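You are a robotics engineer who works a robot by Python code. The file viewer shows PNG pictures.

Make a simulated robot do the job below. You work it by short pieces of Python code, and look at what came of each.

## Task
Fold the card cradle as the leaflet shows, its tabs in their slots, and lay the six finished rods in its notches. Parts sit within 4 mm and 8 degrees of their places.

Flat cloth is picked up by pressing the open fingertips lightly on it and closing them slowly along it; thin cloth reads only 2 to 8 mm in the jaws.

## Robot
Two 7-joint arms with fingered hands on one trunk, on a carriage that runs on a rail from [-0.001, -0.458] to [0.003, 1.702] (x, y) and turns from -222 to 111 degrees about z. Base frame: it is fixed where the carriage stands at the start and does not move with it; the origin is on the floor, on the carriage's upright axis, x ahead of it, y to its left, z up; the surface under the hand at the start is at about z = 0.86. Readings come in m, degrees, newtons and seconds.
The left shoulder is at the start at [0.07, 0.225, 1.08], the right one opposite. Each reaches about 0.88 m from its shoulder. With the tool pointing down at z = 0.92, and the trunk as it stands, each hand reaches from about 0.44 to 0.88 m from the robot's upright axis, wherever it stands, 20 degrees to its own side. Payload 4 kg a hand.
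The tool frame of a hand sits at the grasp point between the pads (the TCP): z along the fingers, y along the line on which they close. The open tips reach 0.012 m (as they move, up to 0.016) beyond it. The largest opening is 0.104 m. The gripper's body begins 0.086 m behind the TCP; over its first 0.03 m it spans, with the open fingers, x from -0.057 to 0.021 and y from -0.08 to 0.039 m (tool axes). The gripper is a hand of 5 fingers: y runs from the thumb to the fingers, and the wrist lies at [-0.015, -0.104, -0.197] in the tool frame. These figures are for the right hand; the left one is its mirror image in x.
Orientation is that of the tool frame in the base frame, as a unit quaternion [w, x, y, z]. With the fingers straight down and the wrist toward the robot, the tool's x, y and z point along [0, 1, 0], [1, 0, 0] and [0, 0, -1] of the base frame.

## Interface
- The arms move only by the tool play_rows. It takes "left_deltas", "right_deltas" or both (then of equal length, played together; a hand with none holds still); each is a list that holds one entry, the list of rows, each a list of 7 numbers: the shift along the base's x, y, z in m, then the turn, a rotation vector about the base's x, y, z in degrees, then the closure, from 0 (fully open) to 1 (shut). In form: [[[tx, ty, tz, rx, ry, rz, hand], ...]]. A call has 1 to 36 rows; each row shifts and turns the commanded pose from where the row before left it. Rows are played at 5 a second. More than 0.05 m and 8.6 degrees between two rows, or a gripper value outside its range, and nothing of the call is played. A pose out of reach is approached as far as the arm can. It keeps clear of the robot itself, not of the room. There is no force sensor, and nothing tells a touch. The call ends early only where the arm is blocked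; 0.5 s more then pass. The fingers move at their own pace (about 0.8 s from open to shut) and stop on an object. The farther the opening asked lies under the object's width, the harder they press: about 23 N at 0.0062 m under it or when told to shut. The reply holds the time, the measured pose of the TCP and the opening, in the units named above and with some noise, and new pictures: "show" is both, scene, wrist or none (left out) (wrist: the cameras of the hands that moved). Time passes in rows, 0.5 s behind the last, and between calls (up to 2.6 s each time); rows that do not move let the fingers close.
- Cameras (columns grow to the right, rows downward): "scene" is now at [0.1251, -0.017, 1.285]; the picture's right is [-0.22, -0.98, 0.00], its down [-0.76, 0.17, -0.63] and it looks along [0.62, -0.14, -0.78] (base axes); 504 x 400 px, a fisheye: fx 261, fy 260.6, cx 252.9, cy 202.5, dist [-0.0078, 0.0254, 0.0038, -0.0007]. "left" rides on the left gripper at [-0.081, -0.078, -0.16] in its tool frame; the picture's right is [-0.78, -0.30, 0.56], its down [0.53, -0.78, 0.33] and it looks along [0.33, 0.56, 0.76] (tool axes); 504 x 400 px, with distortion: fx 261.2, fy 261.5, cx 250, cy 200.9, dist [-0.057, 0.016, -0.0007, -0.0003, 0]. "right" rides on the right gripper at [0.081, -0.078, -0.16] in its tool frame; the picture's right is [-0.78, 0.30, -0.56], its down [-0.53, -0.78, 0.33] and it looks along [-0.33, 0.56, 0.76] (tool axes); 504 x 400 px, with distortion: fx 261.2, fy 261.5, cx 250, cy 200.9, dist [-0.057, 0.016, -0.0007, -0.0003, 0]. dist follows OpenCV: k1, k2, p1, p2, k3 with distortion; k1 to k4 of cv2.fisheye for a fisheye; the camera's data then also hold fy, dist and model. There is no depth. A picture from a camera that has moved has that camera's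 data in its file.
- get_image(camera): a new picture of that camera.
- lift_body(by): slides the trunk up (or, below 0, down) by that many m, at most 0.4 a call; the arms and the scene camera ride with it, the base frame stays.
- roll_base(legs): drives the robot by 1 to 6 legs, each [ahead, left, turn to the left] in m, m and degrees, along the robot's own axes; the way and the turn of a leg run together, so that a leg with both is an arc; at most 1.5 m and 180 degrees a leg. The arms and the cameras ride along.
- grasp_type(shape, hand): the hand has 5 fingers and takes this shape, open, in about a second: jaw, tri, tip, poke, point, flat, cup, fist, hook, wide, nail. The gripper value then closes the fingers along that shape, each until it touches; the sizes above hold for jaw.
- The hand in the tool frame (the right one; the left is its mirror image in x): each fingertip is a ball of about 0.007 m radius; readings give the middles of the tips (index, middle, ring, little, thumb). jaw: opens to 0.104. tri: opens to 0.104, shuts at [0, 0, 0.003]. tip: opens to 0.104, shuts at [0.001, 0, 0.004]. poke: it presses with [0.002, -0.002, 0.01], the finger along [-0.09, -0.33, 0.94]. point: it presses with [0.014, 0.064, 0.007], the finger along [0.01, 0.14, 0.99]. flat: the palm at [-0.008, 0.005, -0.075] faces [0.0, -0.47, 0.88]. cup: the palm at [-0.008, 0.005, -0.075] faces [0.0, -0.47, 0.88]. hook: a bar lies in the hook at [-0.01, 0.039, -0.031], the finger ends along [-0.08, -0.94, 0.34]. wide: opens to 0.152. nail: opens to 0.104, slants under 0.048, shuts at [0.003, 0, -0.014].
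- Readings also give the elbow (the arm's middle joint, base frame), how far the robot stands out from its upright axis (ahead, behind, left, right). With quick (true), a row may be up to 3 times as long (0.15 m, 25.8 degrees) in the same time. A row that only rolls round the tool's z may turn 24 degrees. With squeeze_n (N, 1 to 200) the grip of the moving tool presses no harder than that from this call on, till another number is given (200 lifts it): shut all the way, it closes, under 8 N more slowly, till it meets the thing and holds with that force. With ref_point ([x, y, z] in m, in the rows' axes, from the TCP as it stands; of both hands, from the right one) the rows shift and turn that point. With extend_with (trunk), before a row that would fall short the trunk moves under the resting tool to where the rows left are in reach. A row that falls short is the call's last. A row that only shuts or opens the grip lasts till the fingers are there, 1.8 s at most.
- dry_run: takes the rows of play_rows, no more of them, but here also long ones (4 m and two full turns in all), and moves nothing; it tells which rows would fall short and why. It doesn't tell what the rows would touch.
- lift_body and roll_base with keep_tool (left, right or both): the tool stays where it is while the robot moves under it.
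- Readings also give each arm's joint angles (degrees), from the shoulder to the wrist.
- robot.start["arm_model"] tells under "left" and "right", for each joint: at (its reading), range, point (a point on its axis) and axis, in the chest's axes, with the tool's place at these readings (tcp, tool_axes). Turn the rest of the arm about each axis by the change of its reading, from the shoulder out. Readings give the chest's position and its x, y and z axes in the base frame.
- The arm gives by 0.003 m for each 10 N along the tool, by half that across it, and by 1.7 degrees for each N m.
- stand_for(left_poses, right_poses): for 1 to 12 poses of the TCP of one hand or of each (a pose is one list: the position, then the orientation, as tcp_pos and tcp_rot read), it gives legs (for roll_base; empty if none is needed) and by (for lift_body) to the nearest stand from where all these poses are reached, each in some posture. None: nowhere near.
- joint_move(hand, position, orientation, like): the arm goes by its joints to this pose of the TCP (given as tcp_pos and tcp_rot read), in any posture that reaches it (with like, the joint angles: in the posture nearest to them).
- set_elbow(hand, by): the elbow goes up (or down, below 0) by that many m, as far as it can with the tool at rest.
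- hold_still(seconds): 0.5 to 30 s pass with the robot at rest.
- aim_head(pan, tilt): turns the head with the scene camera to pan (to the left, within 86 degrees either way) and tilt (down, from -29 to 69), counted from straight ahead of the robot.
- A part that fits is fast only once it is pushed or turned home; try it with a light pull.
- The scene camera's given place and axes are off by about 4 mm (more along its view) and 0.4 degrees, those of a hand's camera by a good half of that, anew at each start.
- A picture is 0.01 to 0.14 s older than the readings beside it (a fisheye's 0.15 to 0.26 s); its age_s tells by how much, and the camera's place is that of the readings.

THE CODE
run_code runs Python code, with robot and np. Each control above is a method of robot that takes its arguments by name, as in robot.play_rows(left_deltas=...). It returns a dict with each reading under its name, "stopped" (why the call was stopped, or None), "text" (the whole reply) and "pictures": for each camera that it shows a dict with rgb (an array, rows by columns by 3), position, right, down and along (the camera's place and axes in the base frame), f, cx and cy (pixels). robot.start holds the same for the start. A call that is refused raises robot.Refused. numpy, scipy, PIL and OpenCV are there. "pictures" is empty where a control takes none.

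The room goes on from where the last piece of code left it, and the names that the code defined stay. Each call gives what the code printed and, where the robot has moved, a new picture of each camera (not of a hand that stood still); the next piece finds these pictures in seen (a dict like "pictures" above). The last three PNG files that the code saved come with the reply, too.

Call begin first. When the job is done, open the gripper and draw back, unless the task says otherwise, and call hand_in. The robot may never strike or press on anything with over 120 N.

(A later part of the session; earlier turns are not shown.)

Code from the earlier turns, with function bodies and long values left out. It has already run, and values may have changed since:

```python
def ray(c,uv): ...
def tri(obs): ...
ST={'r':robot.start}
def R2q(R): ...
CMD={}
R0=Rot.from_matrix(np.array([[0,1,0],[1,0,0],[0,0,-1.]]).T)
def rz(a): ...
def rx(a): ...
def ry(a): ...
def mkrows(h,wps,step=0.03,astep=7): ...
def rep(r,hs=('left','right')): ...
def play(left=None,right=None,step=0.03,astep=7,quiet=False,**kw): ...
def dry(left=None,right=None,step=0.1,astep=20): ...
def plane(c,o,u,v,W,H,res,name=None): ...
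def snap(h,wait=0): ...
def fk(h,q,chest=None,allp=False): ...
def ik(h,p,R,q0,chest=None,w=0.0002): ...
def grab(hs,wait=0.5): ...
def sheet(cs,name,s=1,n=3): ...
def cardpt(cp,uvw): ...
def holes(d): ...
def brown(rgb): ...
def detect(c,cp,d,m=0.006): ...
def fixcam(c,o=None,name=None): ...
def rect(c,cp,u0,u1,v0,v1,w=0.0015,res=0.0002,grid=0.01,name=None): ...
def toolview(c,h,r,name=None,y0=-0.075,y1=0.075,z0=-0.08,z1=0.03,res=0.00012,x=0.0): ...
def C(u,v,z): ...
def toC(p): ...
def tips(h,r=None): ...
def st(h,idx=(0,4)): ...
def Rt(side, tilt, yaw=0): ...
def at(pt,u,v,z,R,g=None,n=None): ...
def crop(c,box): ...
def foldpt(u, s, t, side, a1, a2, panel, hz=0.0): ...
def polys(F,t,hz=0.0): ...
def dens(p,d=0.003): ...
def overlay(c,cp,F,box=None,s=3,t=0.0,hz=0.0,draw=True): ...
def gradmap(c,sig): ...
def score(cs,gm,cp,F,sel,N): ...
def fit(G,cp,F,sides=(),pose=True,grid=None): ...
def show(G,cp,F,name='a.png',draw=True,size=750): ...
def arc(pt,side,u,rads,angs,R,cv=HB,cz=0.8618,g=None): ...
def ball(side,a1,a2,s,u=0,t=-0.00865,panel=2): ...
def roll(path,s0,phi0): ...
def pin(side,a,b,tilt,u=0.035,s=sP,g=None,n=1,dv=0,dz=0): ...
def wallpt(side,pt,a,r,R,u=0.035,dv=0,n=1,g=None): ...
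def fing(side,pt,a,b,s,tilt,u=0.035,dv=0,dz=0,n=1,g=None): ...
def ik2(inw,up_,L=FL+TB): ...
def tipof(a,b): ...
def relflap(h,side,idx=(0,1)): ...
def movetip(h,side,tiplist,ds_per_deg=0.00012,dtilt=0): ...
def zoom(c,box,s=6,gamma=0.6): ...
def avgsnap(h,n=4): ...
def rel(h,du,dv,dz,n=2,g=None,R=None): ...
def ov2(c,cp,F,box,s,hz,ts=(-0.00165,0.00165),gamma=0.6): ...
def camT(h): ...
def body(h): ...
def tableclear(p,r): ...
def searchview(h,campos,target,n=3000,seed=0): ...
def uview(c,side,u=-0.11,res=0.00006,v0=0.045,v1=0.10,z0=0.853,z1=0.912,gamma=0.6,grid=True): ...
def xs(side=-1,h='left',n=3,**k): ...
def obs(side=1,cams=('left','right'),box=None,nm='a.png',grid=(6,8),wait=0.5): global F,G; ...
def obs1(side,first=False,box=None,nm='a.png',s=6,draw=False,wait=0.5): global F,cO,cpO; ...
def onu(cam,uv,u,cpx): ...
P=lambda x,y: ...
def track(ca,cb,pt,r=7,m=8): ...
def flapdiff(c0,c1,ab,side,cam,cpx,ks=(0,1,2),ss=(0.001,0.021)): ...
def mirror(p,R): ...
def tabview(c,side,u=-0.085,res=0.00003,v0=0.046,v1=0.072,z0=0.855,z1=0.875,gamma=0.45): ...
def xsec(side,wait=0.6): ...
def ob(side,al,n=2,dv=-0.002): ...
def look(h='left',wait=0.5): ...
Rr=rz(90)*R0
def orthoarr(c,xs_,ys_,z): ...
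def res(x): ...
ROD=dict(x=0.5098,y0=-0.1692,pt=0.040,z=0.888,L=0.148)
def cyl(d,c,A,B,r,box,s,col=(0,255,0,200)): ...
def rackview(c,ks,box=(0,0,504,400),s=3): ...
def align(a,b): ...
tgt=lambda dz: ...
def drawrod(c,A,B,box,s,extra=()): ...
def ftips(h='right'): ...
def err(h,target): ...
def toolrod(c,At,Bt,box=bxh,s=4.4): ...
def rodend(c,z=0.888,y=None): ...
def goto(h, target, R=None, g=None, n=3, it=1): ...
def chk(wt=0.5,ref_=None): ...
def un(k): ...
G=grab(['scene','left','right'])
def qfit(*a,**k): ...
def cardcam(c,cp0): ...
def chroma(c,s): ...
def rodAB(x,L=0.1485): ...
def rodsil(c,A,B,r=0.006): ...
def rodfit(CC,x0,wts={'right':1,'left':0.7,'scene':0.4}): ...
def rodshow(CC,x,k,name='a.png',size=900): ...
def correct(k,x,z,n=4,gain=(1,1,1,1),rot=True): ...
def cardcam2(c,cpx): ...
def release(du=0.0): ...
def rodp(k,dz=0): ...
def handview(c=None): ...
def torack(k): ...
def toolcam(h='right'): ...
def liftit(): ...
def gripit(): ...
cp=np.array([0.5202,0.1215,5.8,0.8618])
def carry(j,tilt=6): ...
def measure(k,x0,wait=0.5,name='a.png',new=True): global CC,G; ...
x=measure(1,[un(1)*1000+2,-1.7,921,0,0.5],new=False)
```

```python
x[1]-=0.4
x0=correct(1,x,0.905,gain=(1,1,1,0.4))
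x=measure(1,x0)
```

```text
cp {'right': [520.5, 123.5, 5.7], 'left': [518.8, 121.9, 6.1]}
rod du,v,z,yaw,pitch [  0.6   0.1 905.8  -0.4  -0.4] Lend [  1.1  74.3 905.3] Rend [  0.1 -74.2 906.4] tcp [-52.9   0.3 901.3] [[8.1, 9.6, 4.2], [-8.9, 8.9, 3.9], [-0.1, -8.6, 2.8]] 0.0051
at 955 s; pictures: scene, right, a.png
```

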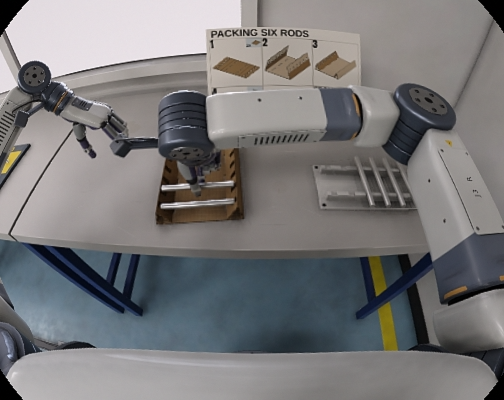

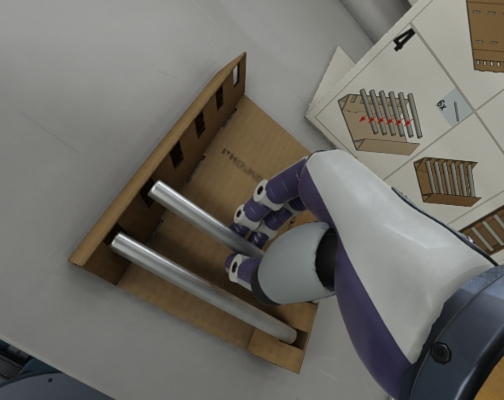

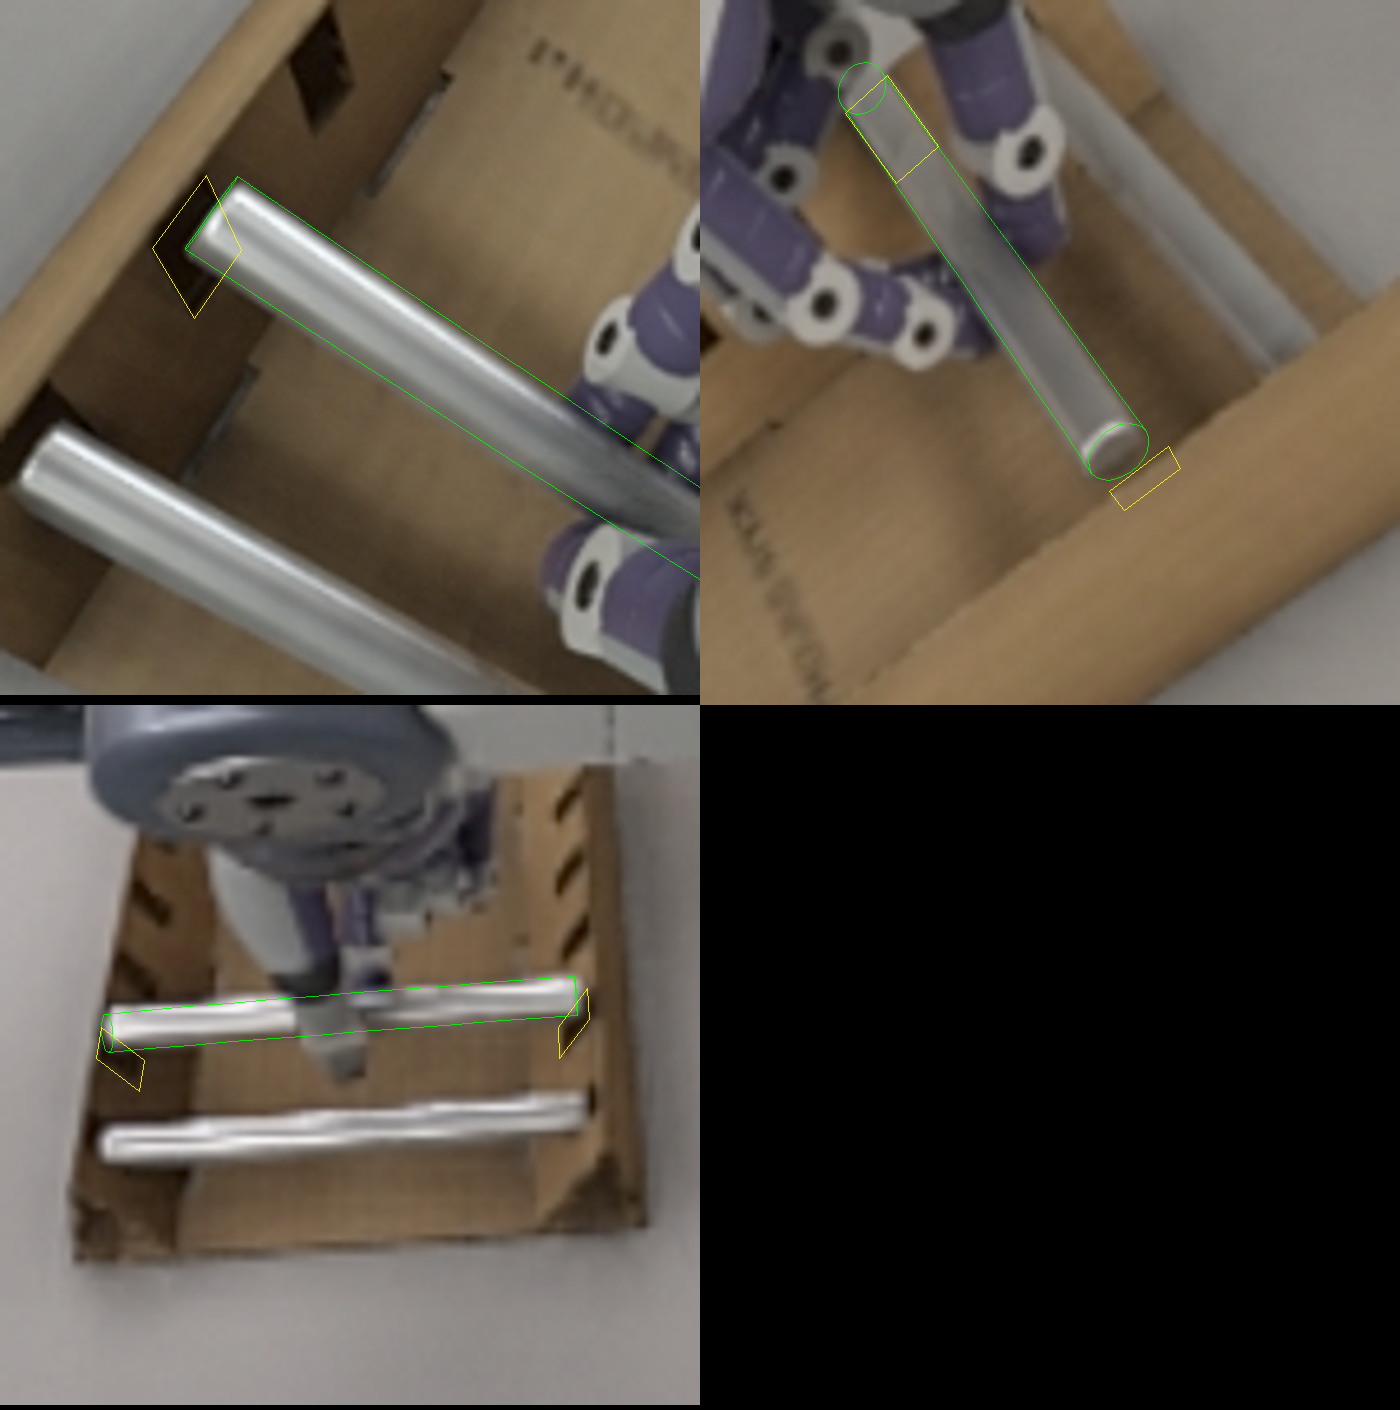

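```python
ref=G['right']
x0=correct(1,x,0.893,n=6,gain=(0.8,0.8,0.5,0))
x=measure(1,x0)
print([track(ref,G['right'],pt,r=5,m=5).tolist() for pt in((160,187),(200,208),(255,249),(236,226))])
```

```text
cp {'right': [520.6, 121.9, 5.9], 'left': [518.1, 122.1, 5.8]}
rod du,v,z,yaw,pitch [  0.2   0.3 893.2   0.1  -2.4] Lend [  0.1  74.5 890.1] Rend [  0.3 -73.8 896.3] tcp [-55.    0.8 888.4] [[8.1, 9.6, 4.2], [-8.9, 8.9, 3.9], [-0.1, -8.6, 2.8]] 0.0052
[[-0.5, 0.5], [1.875, 1.0], [0.625, -1.125], [0.125, -0.25]]
at 957 s; pictures: scene, right, a.png
```

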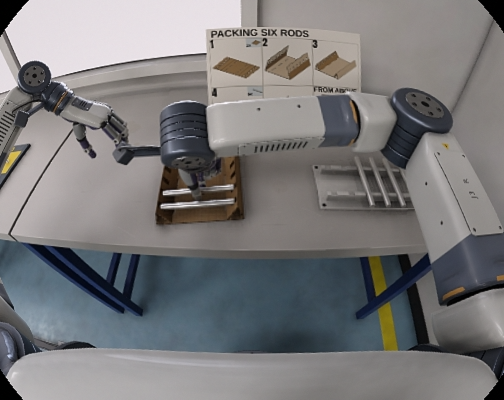

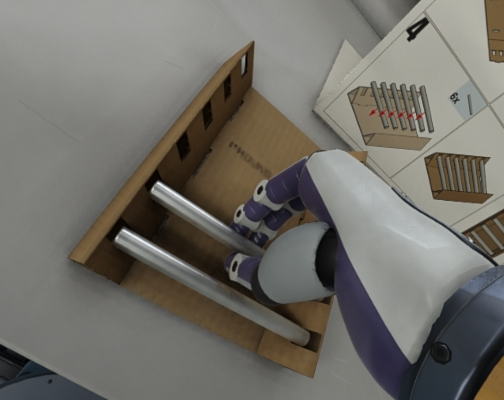

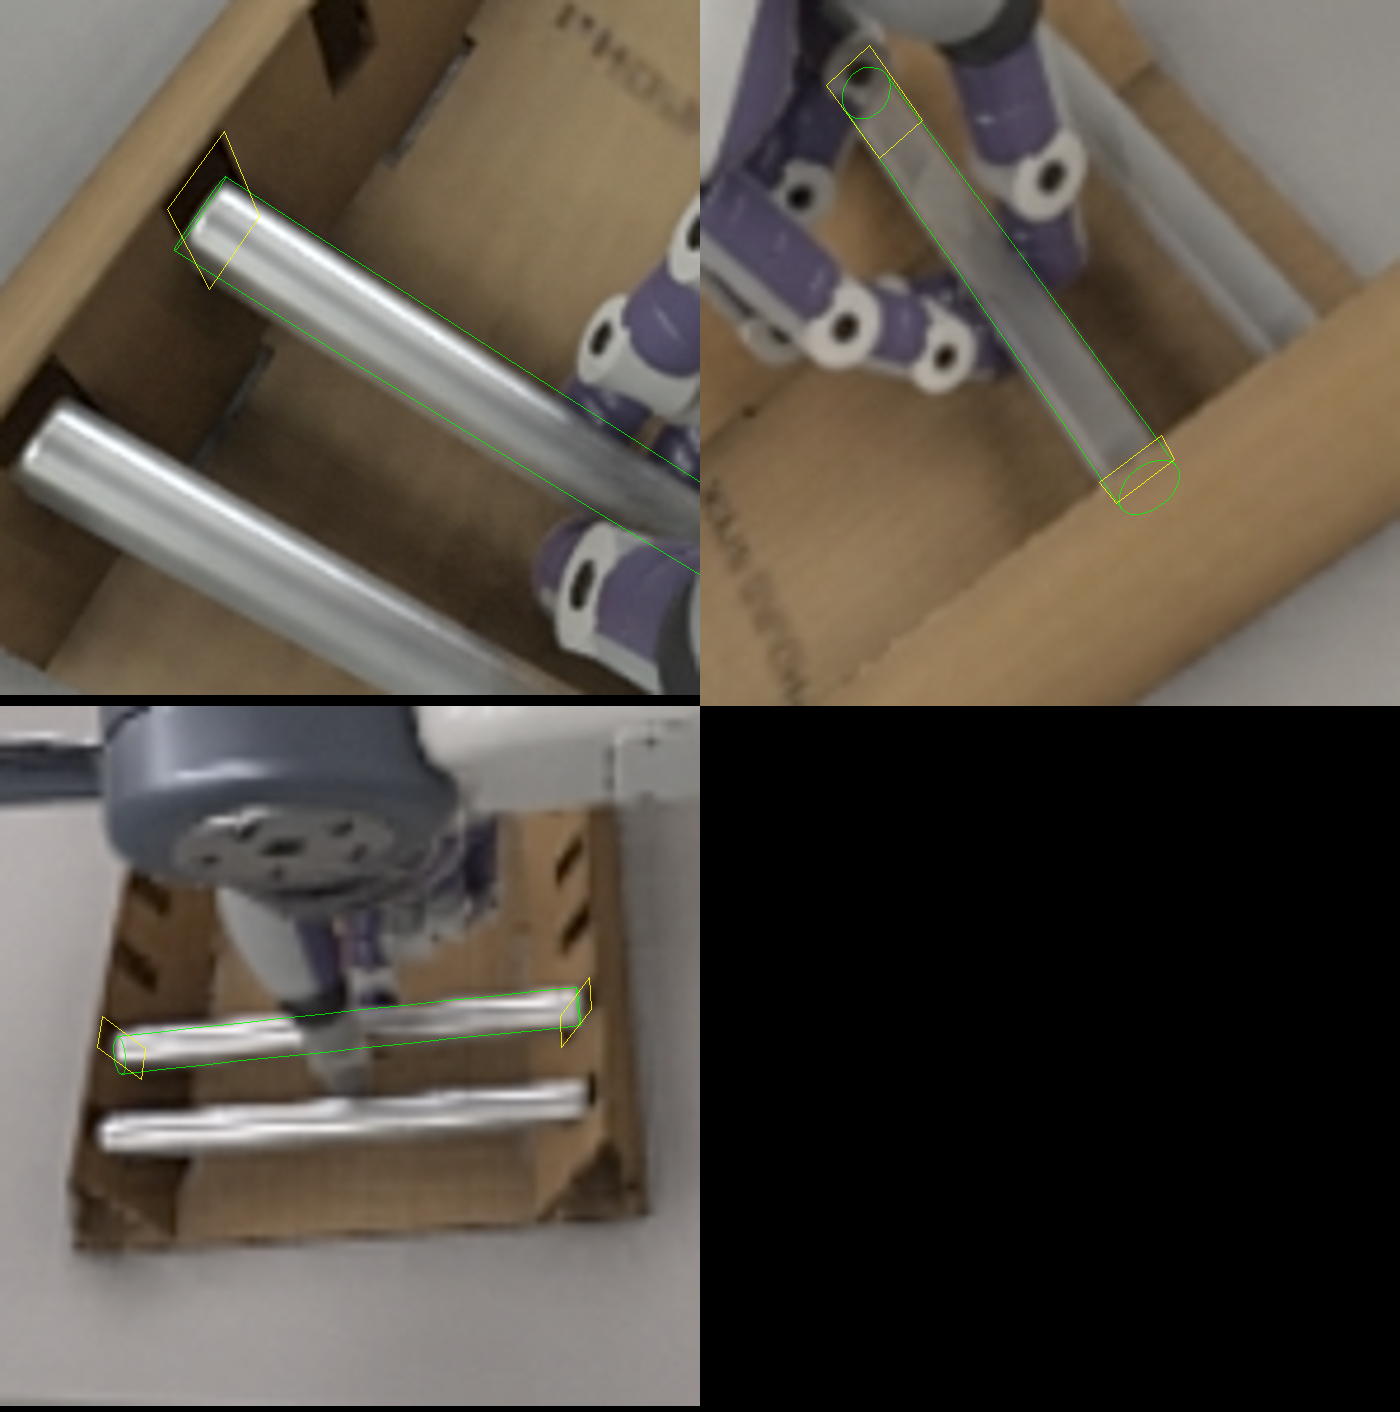

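```python
def release(du=0.001):
    play(right=[rel('right',0,0,-0.0005,n=1,g=1.0),rel('right',du*.3,0,-0.001,n=2,g=0.89),rel('right',du*.7,0,-0.0005,n=2,g=0.845),rel('right',du,0,0.003,n=2,g=0.815)],quiet=True)
    play(right=[rel('right',0,0,0.008,n=2,g=0.80),rel('right',0,0,0.02,n=2,g=0.79),rel('right',0,0,0.06,n=3)],quiet=True)
release()
x=measure(1,[un(1)*1000,0,891,0,0])
```

```text
cp {'right': [519.8, 120.9, 5.5], 'left': [518.3, 121.9, 6.0]}
rod du,v,z,yaw,pitch [ -0.    0.7 892.5   0.5   1. ] Lend [ -0.7  74.9 893.8] Rend [  0.6 -73.6 891.2] tcp [-54.2   0.1 953.2] [[7.7, 17.9, 3.7], [-8.2, 17.9, 4.0], [0.4, -18.8, 3.0]] 0.0218
at 962 s; pictures: scene, right, a.png
```

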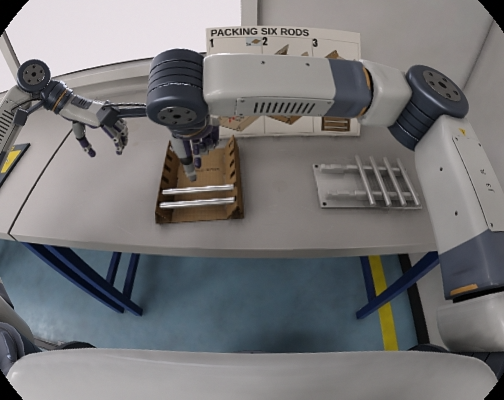

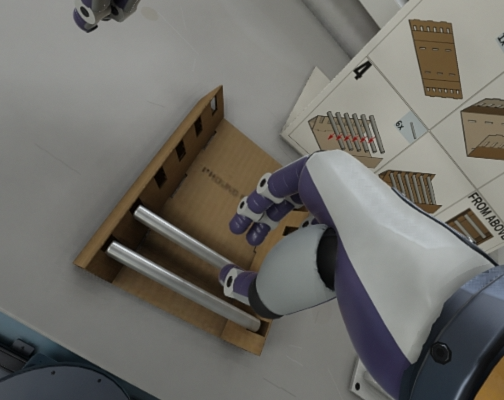

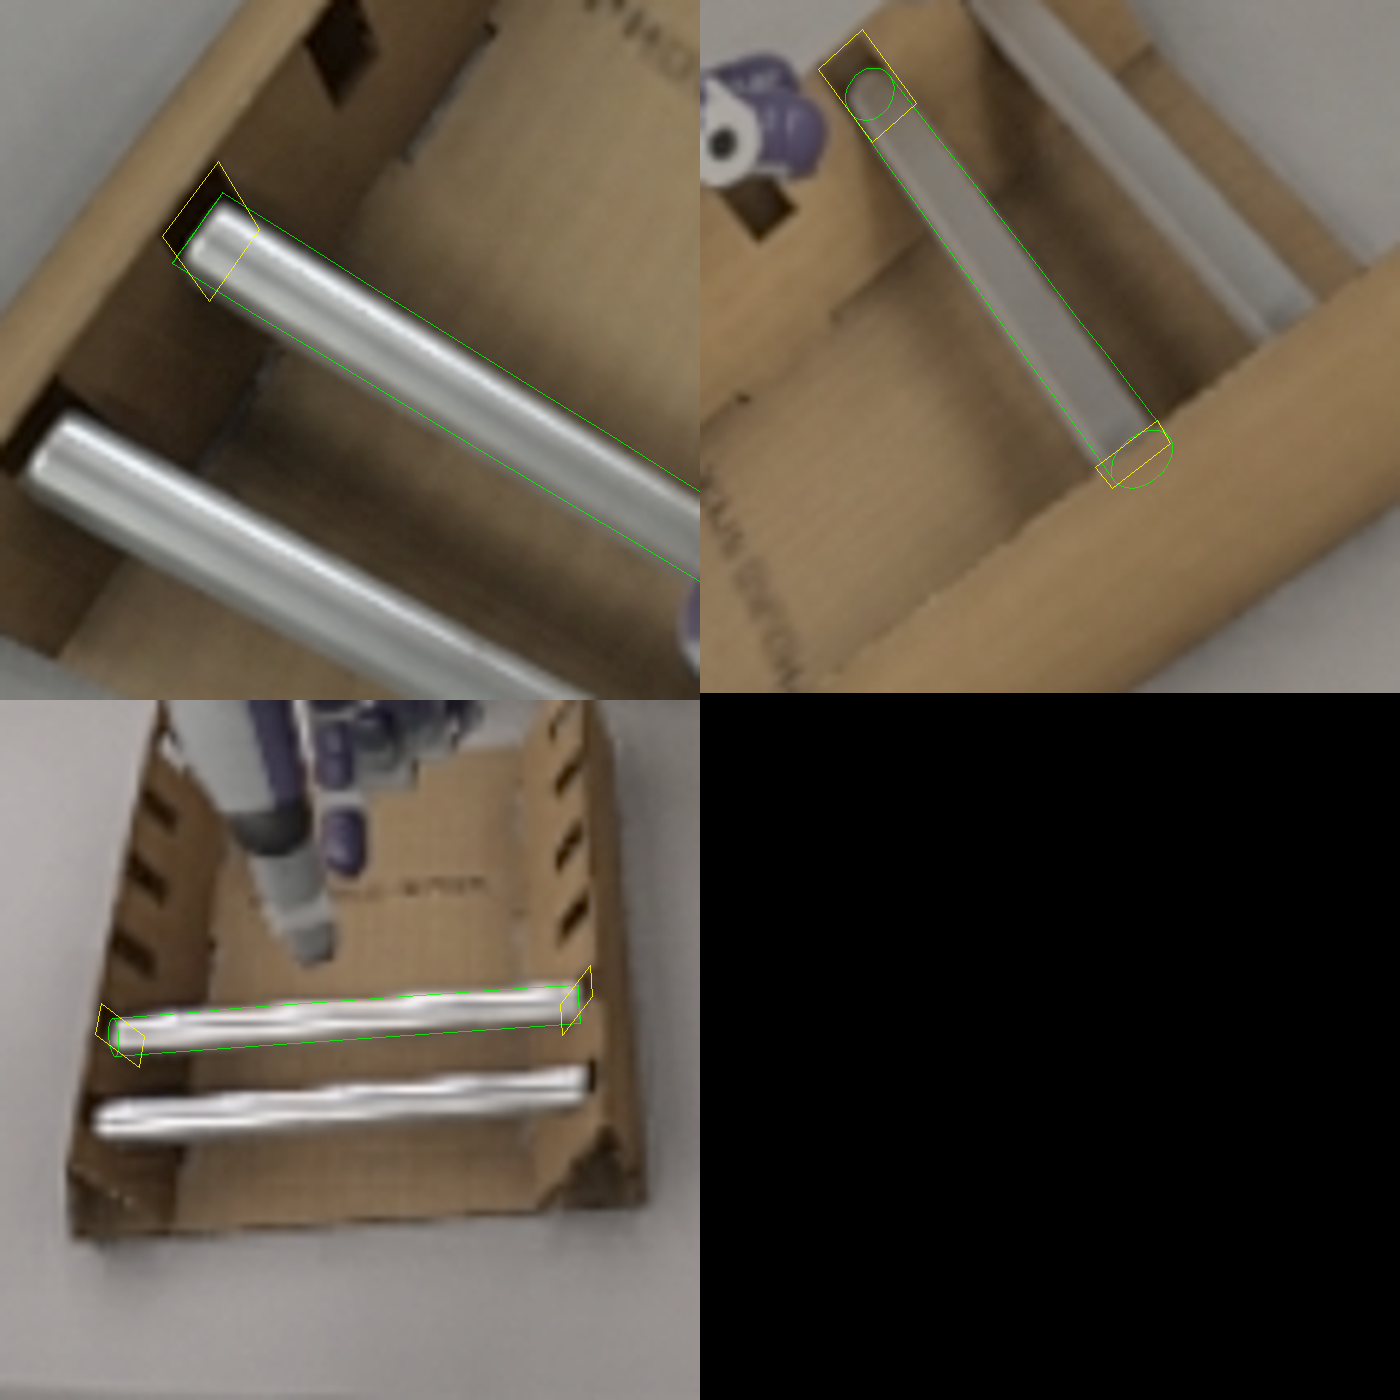

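```python
c=torack(2)
rackview(c,(2,3),(60,130,330,380),3).save('b.png')
e=err('right',rodp(2))
if abs(e[1])<0.0022 and -0.003<e[2]<0.0015: gripit()
```

```text
at rod 2 [ 0.7  0.7 -1.2] [75.3, 60.7, -69.6, 95.2, 114.8, -77.9, -58.7]
shut [[8.1, 10.3, 3.9], [-8.6, 9.8, 5.3], [0.3, -10.0, 3.1]] 0.0043
lifted [[7.7, 7.8, 4.2], [-8.9, 4.5, 3.3], [0.5, -6.8, 2.4]] 0.0032 [[6.75, 7.0], [4.0, -7.0], [0.0, 1.75]]
at 975 s; pictures: scene, right, b.png, a.png
```

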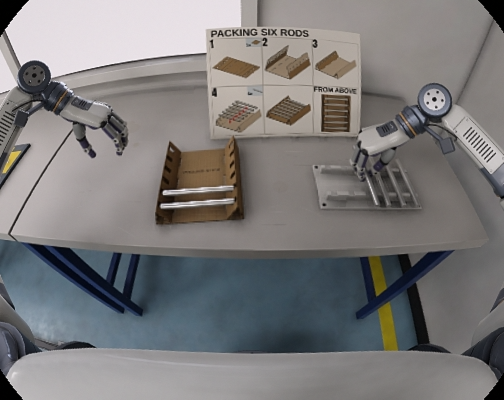

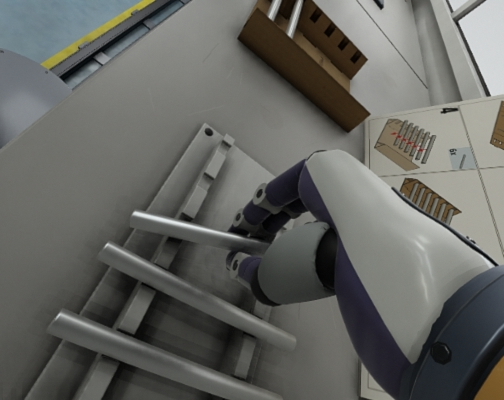

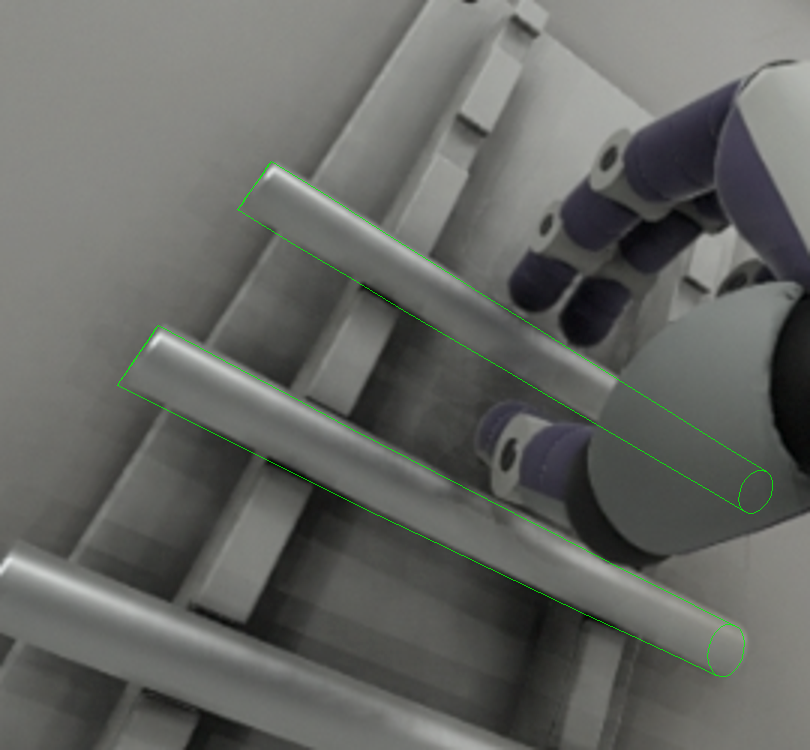

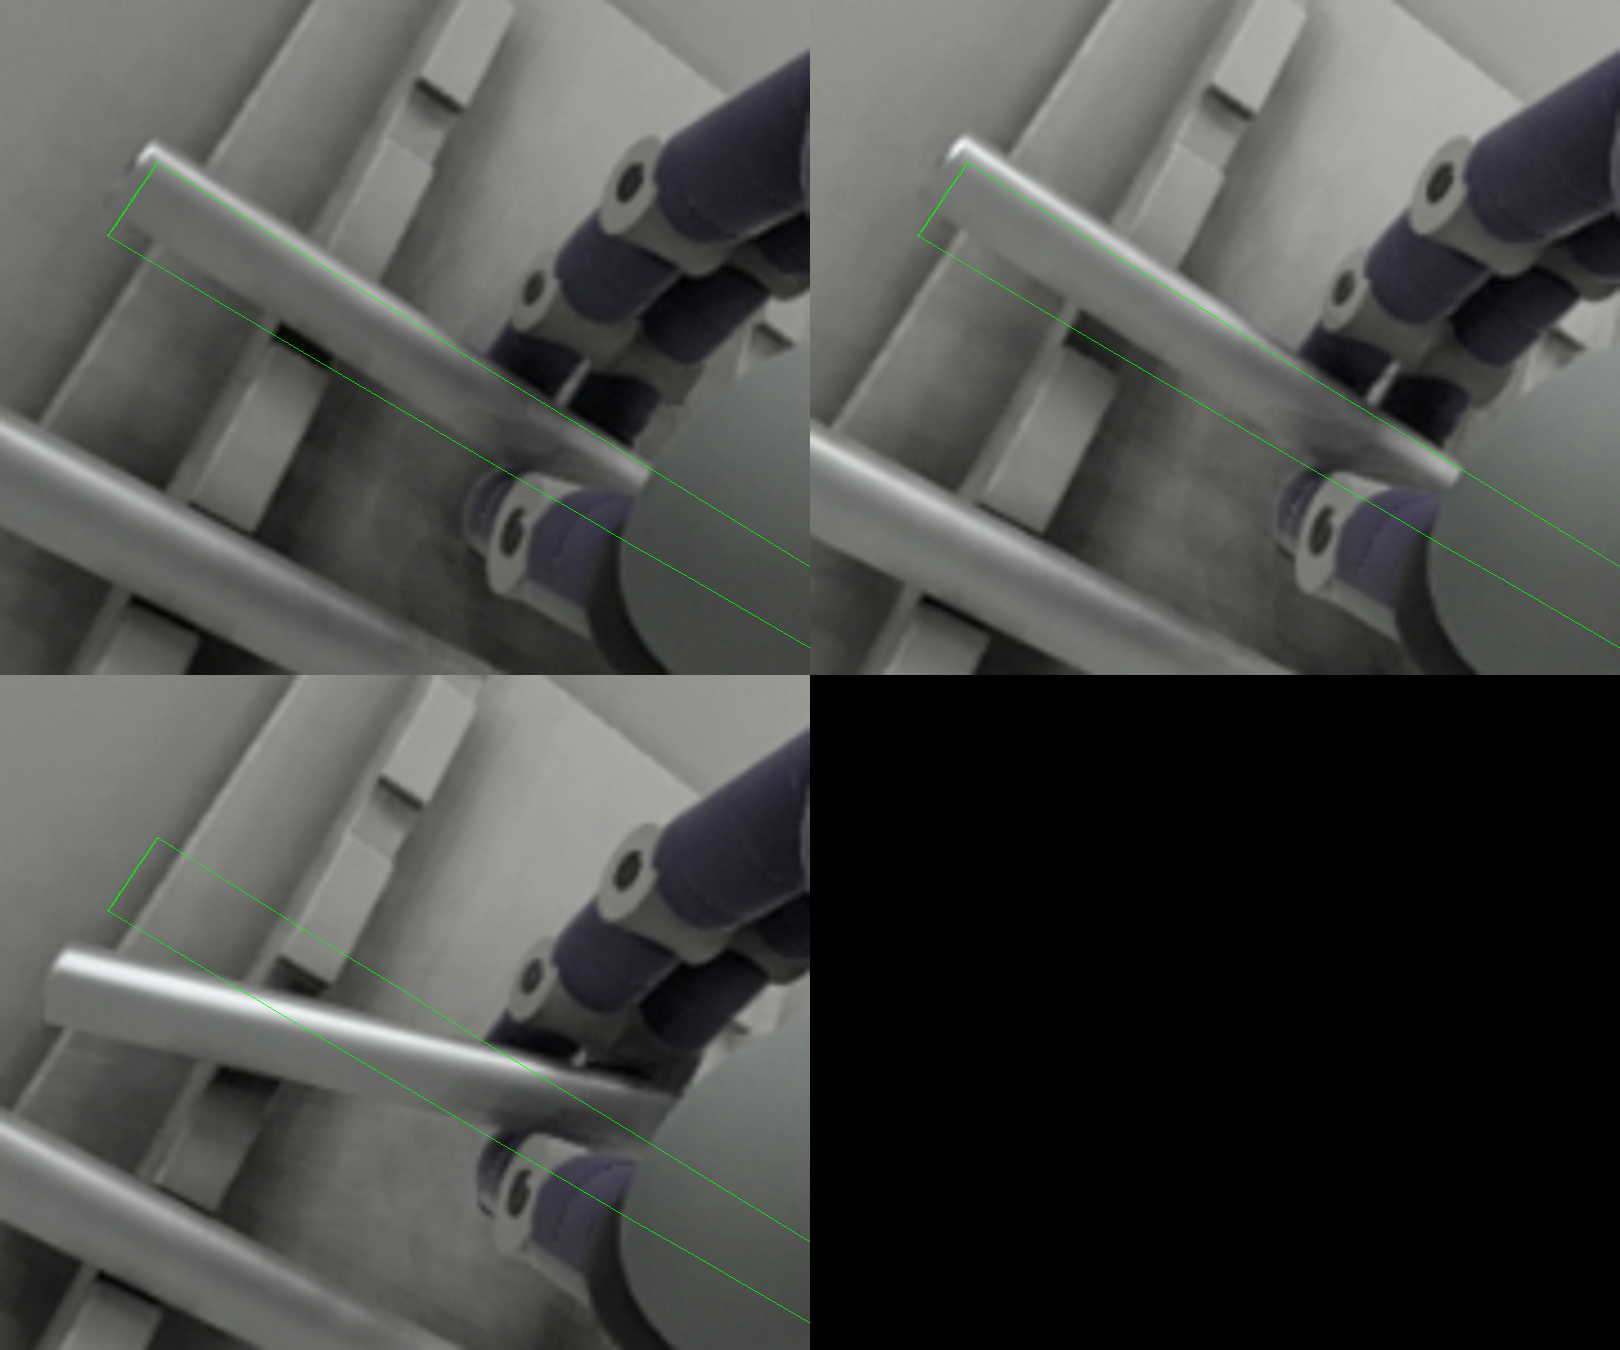

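```python
import inspect
G=grab(['right','scene','left'],0.5)
print(tips('right'),ST['r']['right_gripper_width'],ST['r']['right_tcp_pos'])
rackview(G['right'],[2,3,4,5],s=3).save('a.png')
rackview(fixcam(G['scene']),[2,3,4,5],box=(250,100,480,330),s=5).save('b.png')
zoom(G['left'],(0,0,504,400),2,0.8).save('c.png')
```

```text
[[ 0.5051 -0.2414  0.8953]
 [ 0.5217 -0.2446  0.8962]
 [ 0.538  -0.2543  0.9639]
 [ 0.5507 -0.2551  0.9679]
 [ 0.5123 -0.256   0.8971]] 0.0032 [0.5128, -0.2492, 0.8995]
at 976 s; pictures: scene, a.png, b.png, c.png
```

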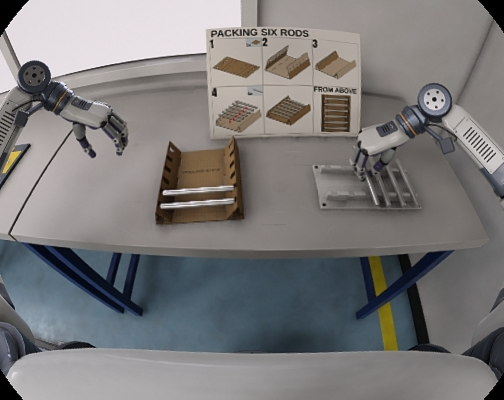

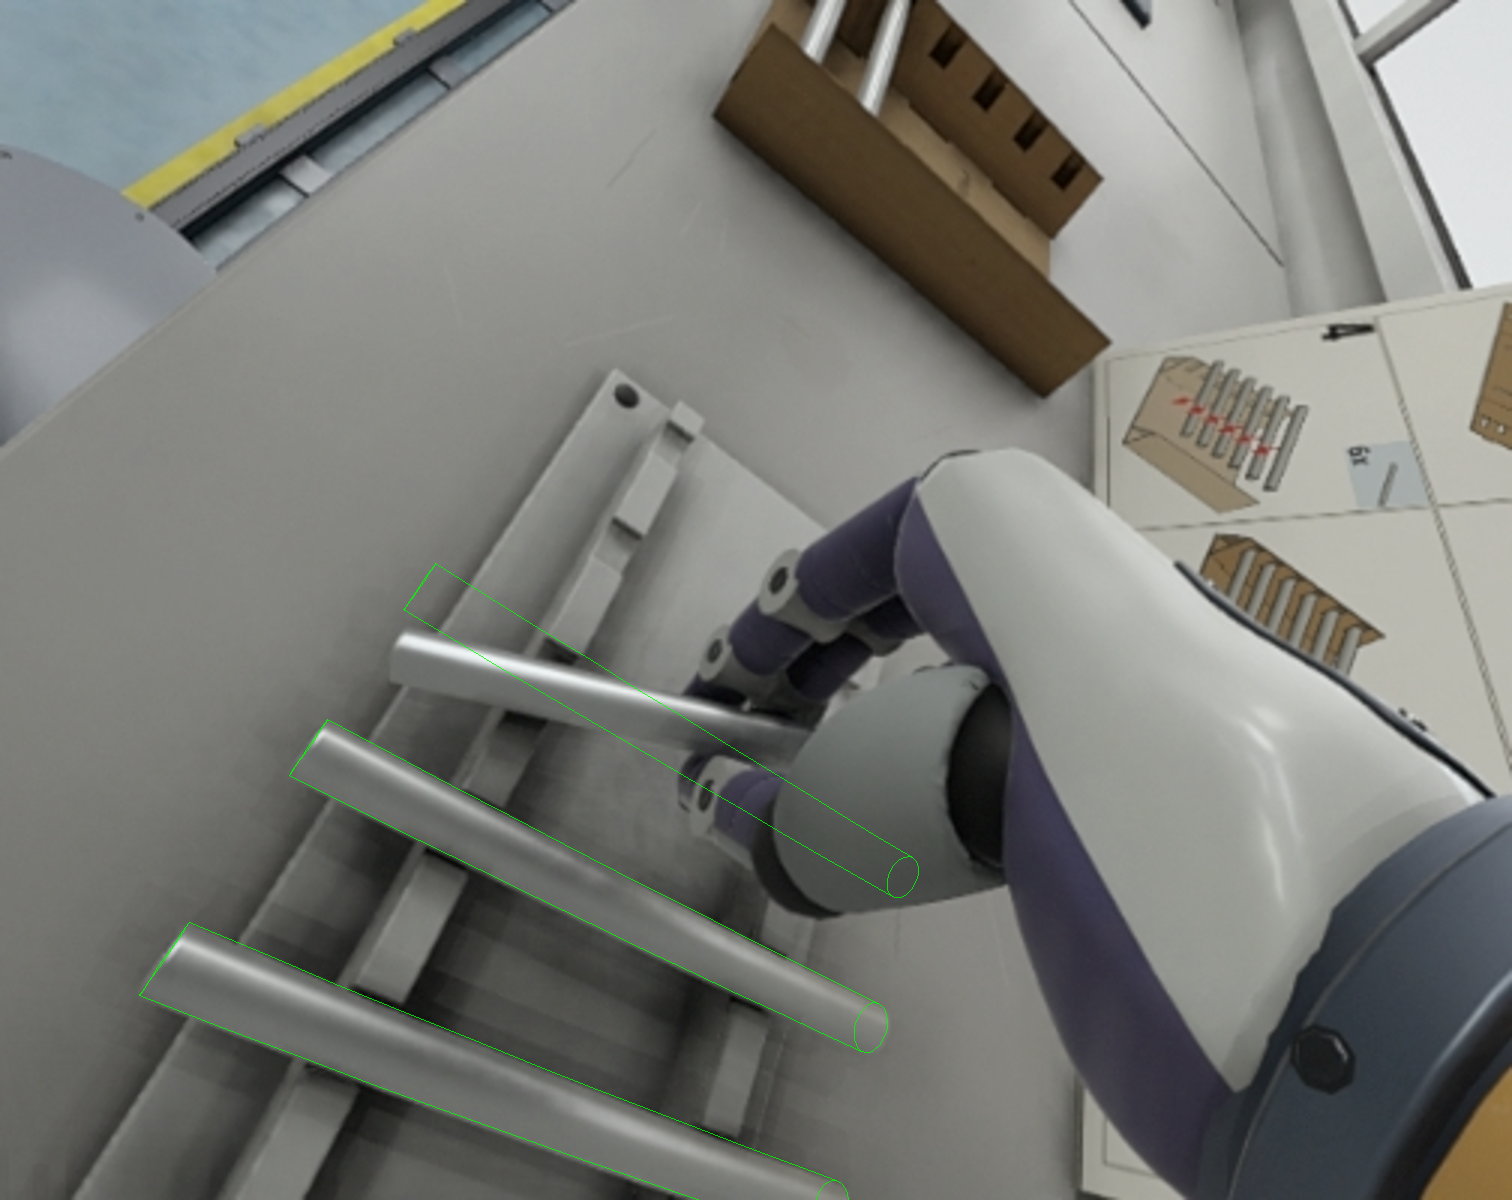

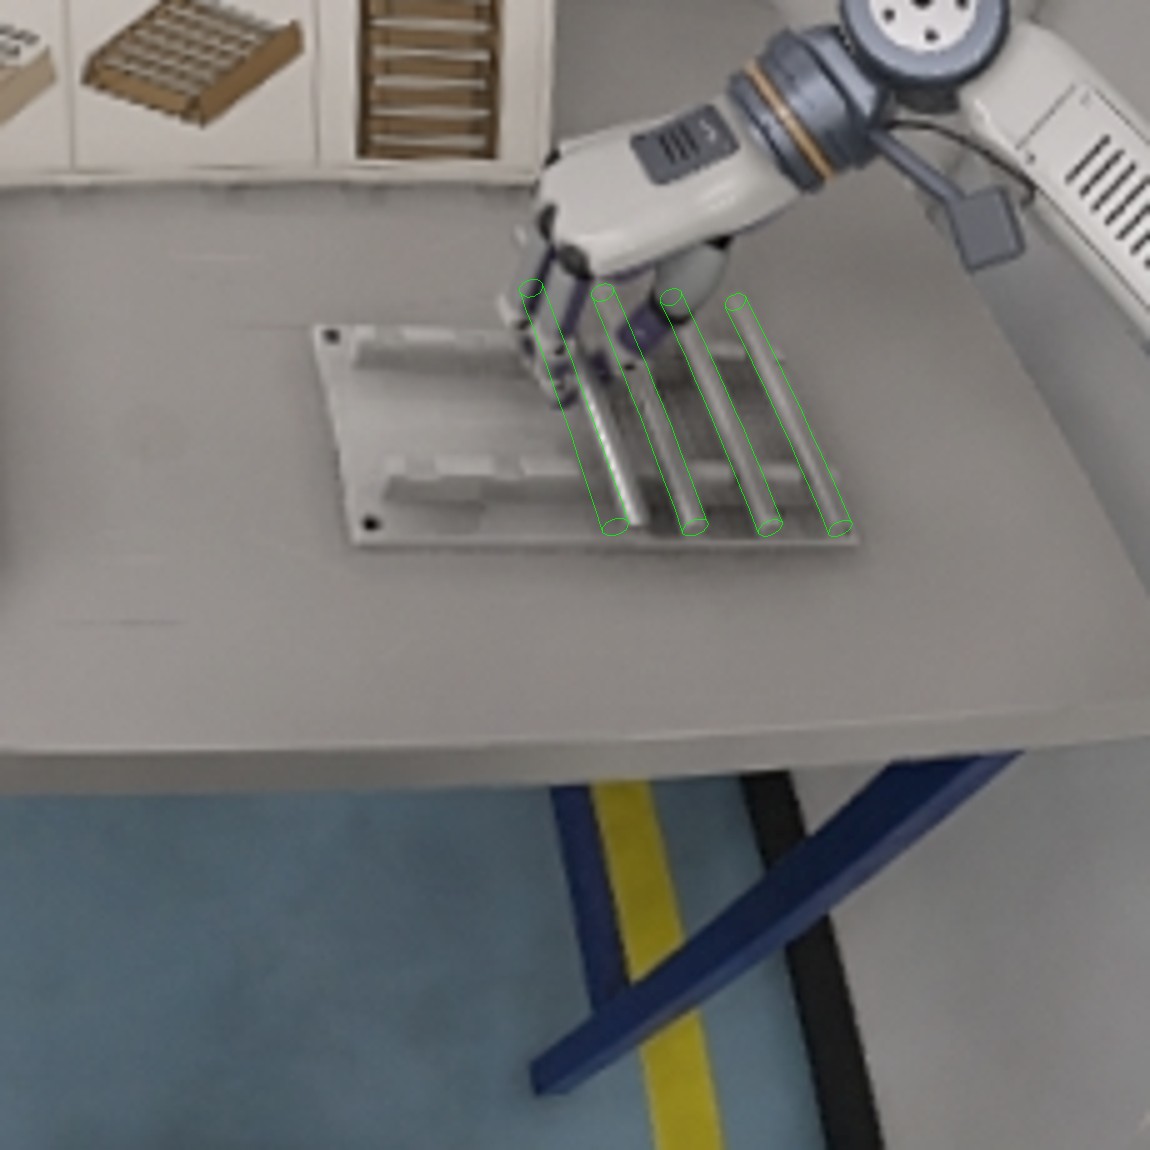

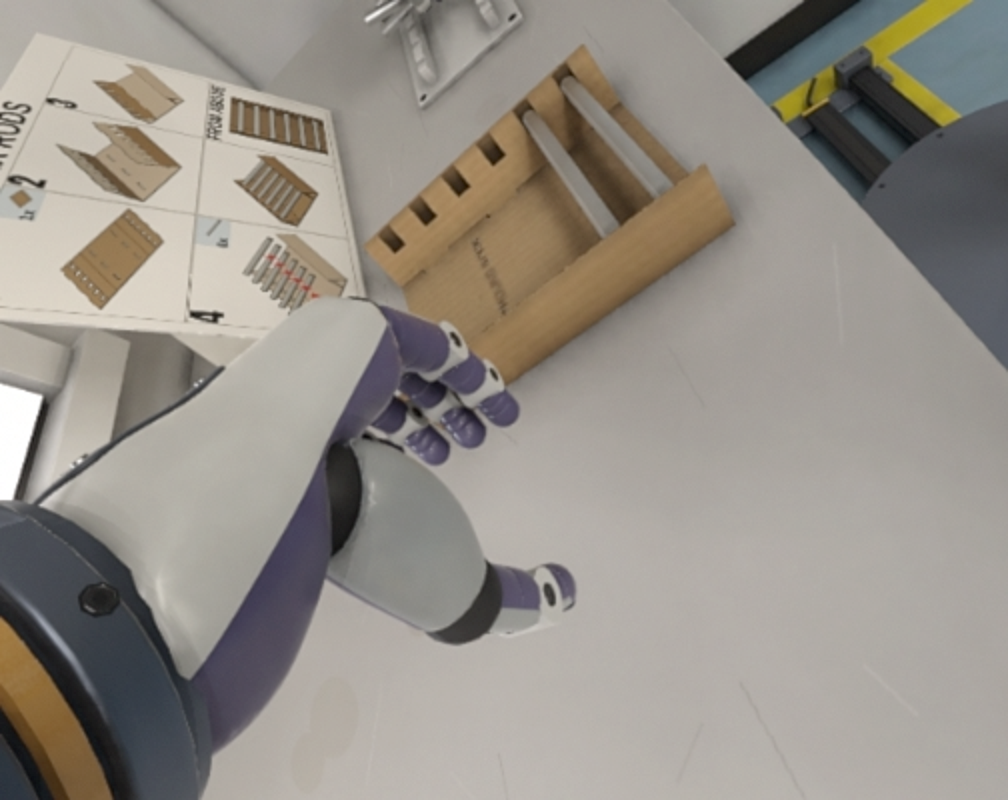

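```python
cr=fixcam(G['right']); cs=fixcam(G['scene'])
A,res=tri([(cr,(398/3,657/3)),(cs,(250+634/5,100+520/5))]); print(A,res)
def plane(c,u1,u2):
    n=np.cross(ray(c,u1)[0],ray(c,u2)[0]); return n/np.linalg.norm(n)
n1=plane(cr,(398/3,657/3),(700/3,725/3)); n2=plane(cs,(250+634/5,100+520/5),(250+587/5,100+390/5))
d=np.cross(n1,n2); d/=np.linalg.norm(d); d*=np.sign(d[0]); print(d,np.degrees(np.arccos(abs(n1@n2))))
B=A+d*ROD['L']; print(B,(A+B)/2)
sheet([drawrod(cr,A,B,(100,160,340,340),4),drawrod(cs,A,B,(330,130,420,220),8)],'a.png',n=2)
zoom(cs,(330,130,420,220),10,0.8).save('b.png')
```

```text
[ 0.4412 -0.2634  0.8836] [array([ 1. , -0.1]), array([0.2, 0.2])]
[0.9298 0.2081 0.3037] 54.35041928497677
[ 0.5788 -0.2326  0.9285] [ 0.51   -0.248   0.9061]
at 976 s; pictures: a.png, b.png
```

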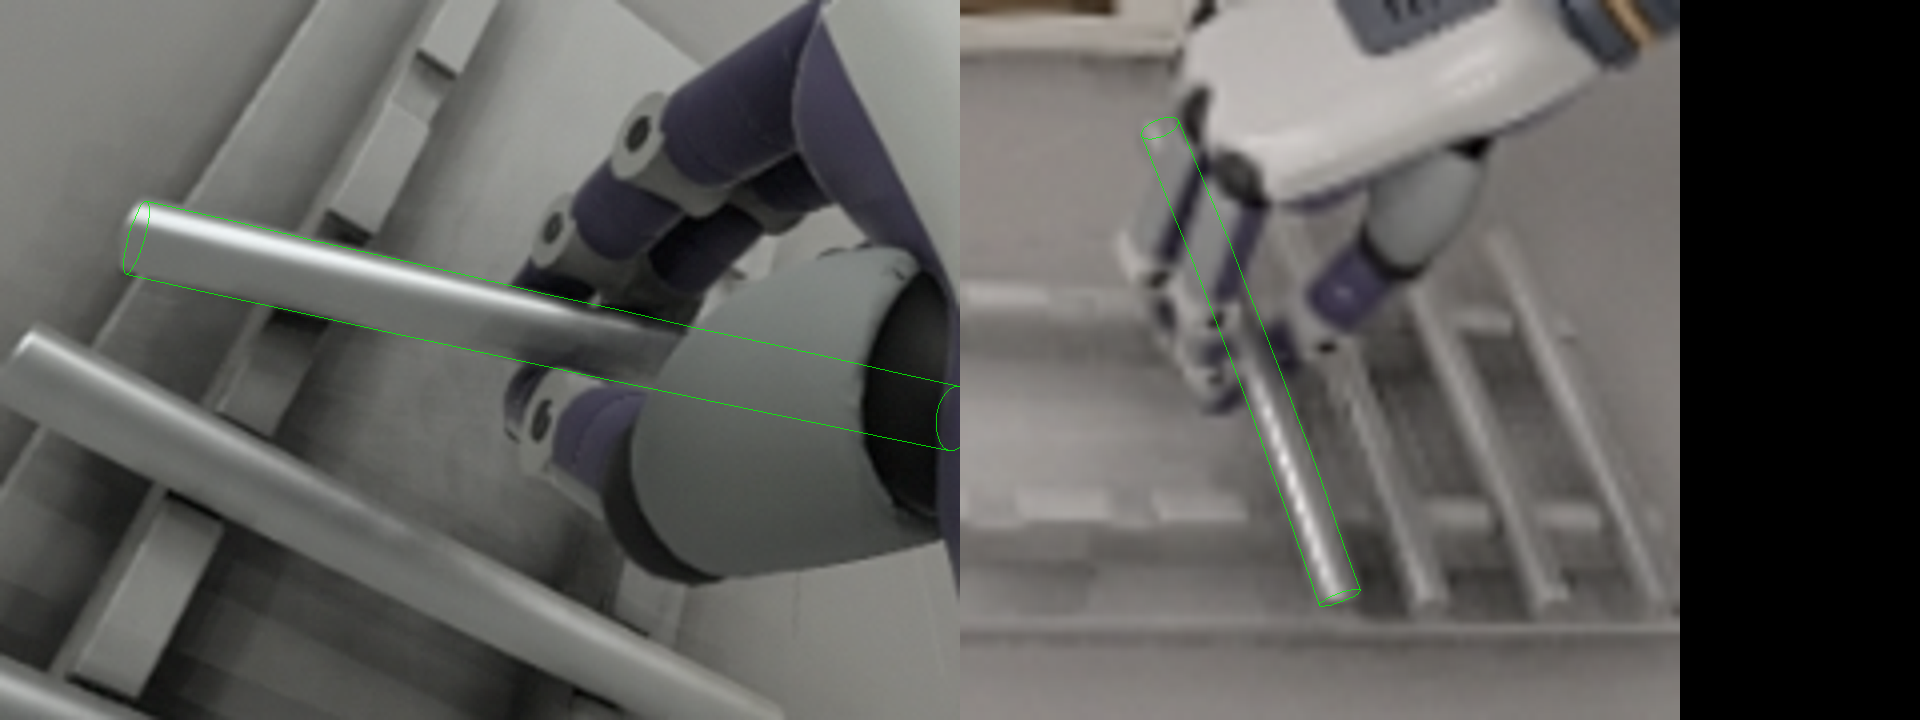

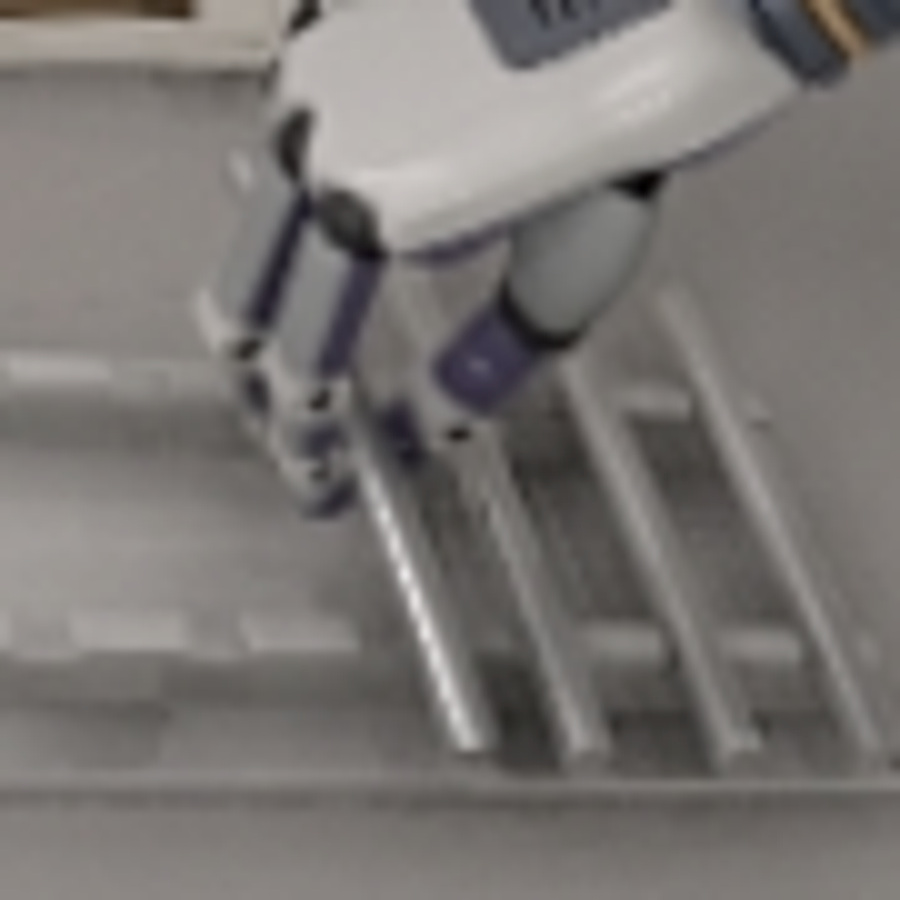

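```python
def moverod(A,B,ctr,dn,n=6):
    c0=(A+B)/2; dR=align(B-A,np.array(dn,float)); p=np.array(ctr)+dR.apply(CMD['right']['p']-c0)
    w=[(p,dR*CMD['right']['R'],None,n)]; t=dry(right=w)['text']; assert t.startswith('every'),t
    play(right=w,quiet=True); print(ST['r']['right_joint angles'],ftips(),ST['r']['right_gripper_width'])
    dn=np.array(dn,float)/np.linalg.norm(dn); return np.array(ctr)-dn*ROD['L']/2,np.array(ctr)+dn*ROD['L']/2
y2=ROD['y0']-2*ROD['pt']
A1,B1=moverod(A,B,[0.510,y2,0.901],[1,0,0.16],n=8)
G=grab(['right','scene'],0.5); cr=fixcam(G['right']); cs=fixcam(G['scene'])
sheet([drawrod(cr,A1,B1,(100,160,340,340),4),drawrod(cs,A1,B1,(330,130,420,220),8)],'a.png',n=2)
```

```text
[75.4, 60.6, -69.5, 92.7, 116.7, -78.0, -46.0] [[8.2, 6.6, 3.1], [-8.3, 4.4, 2.6], [-0.9, -7.1, 2.1]] 0.0029
at 978 s; pictures: scene, right, a.png
```

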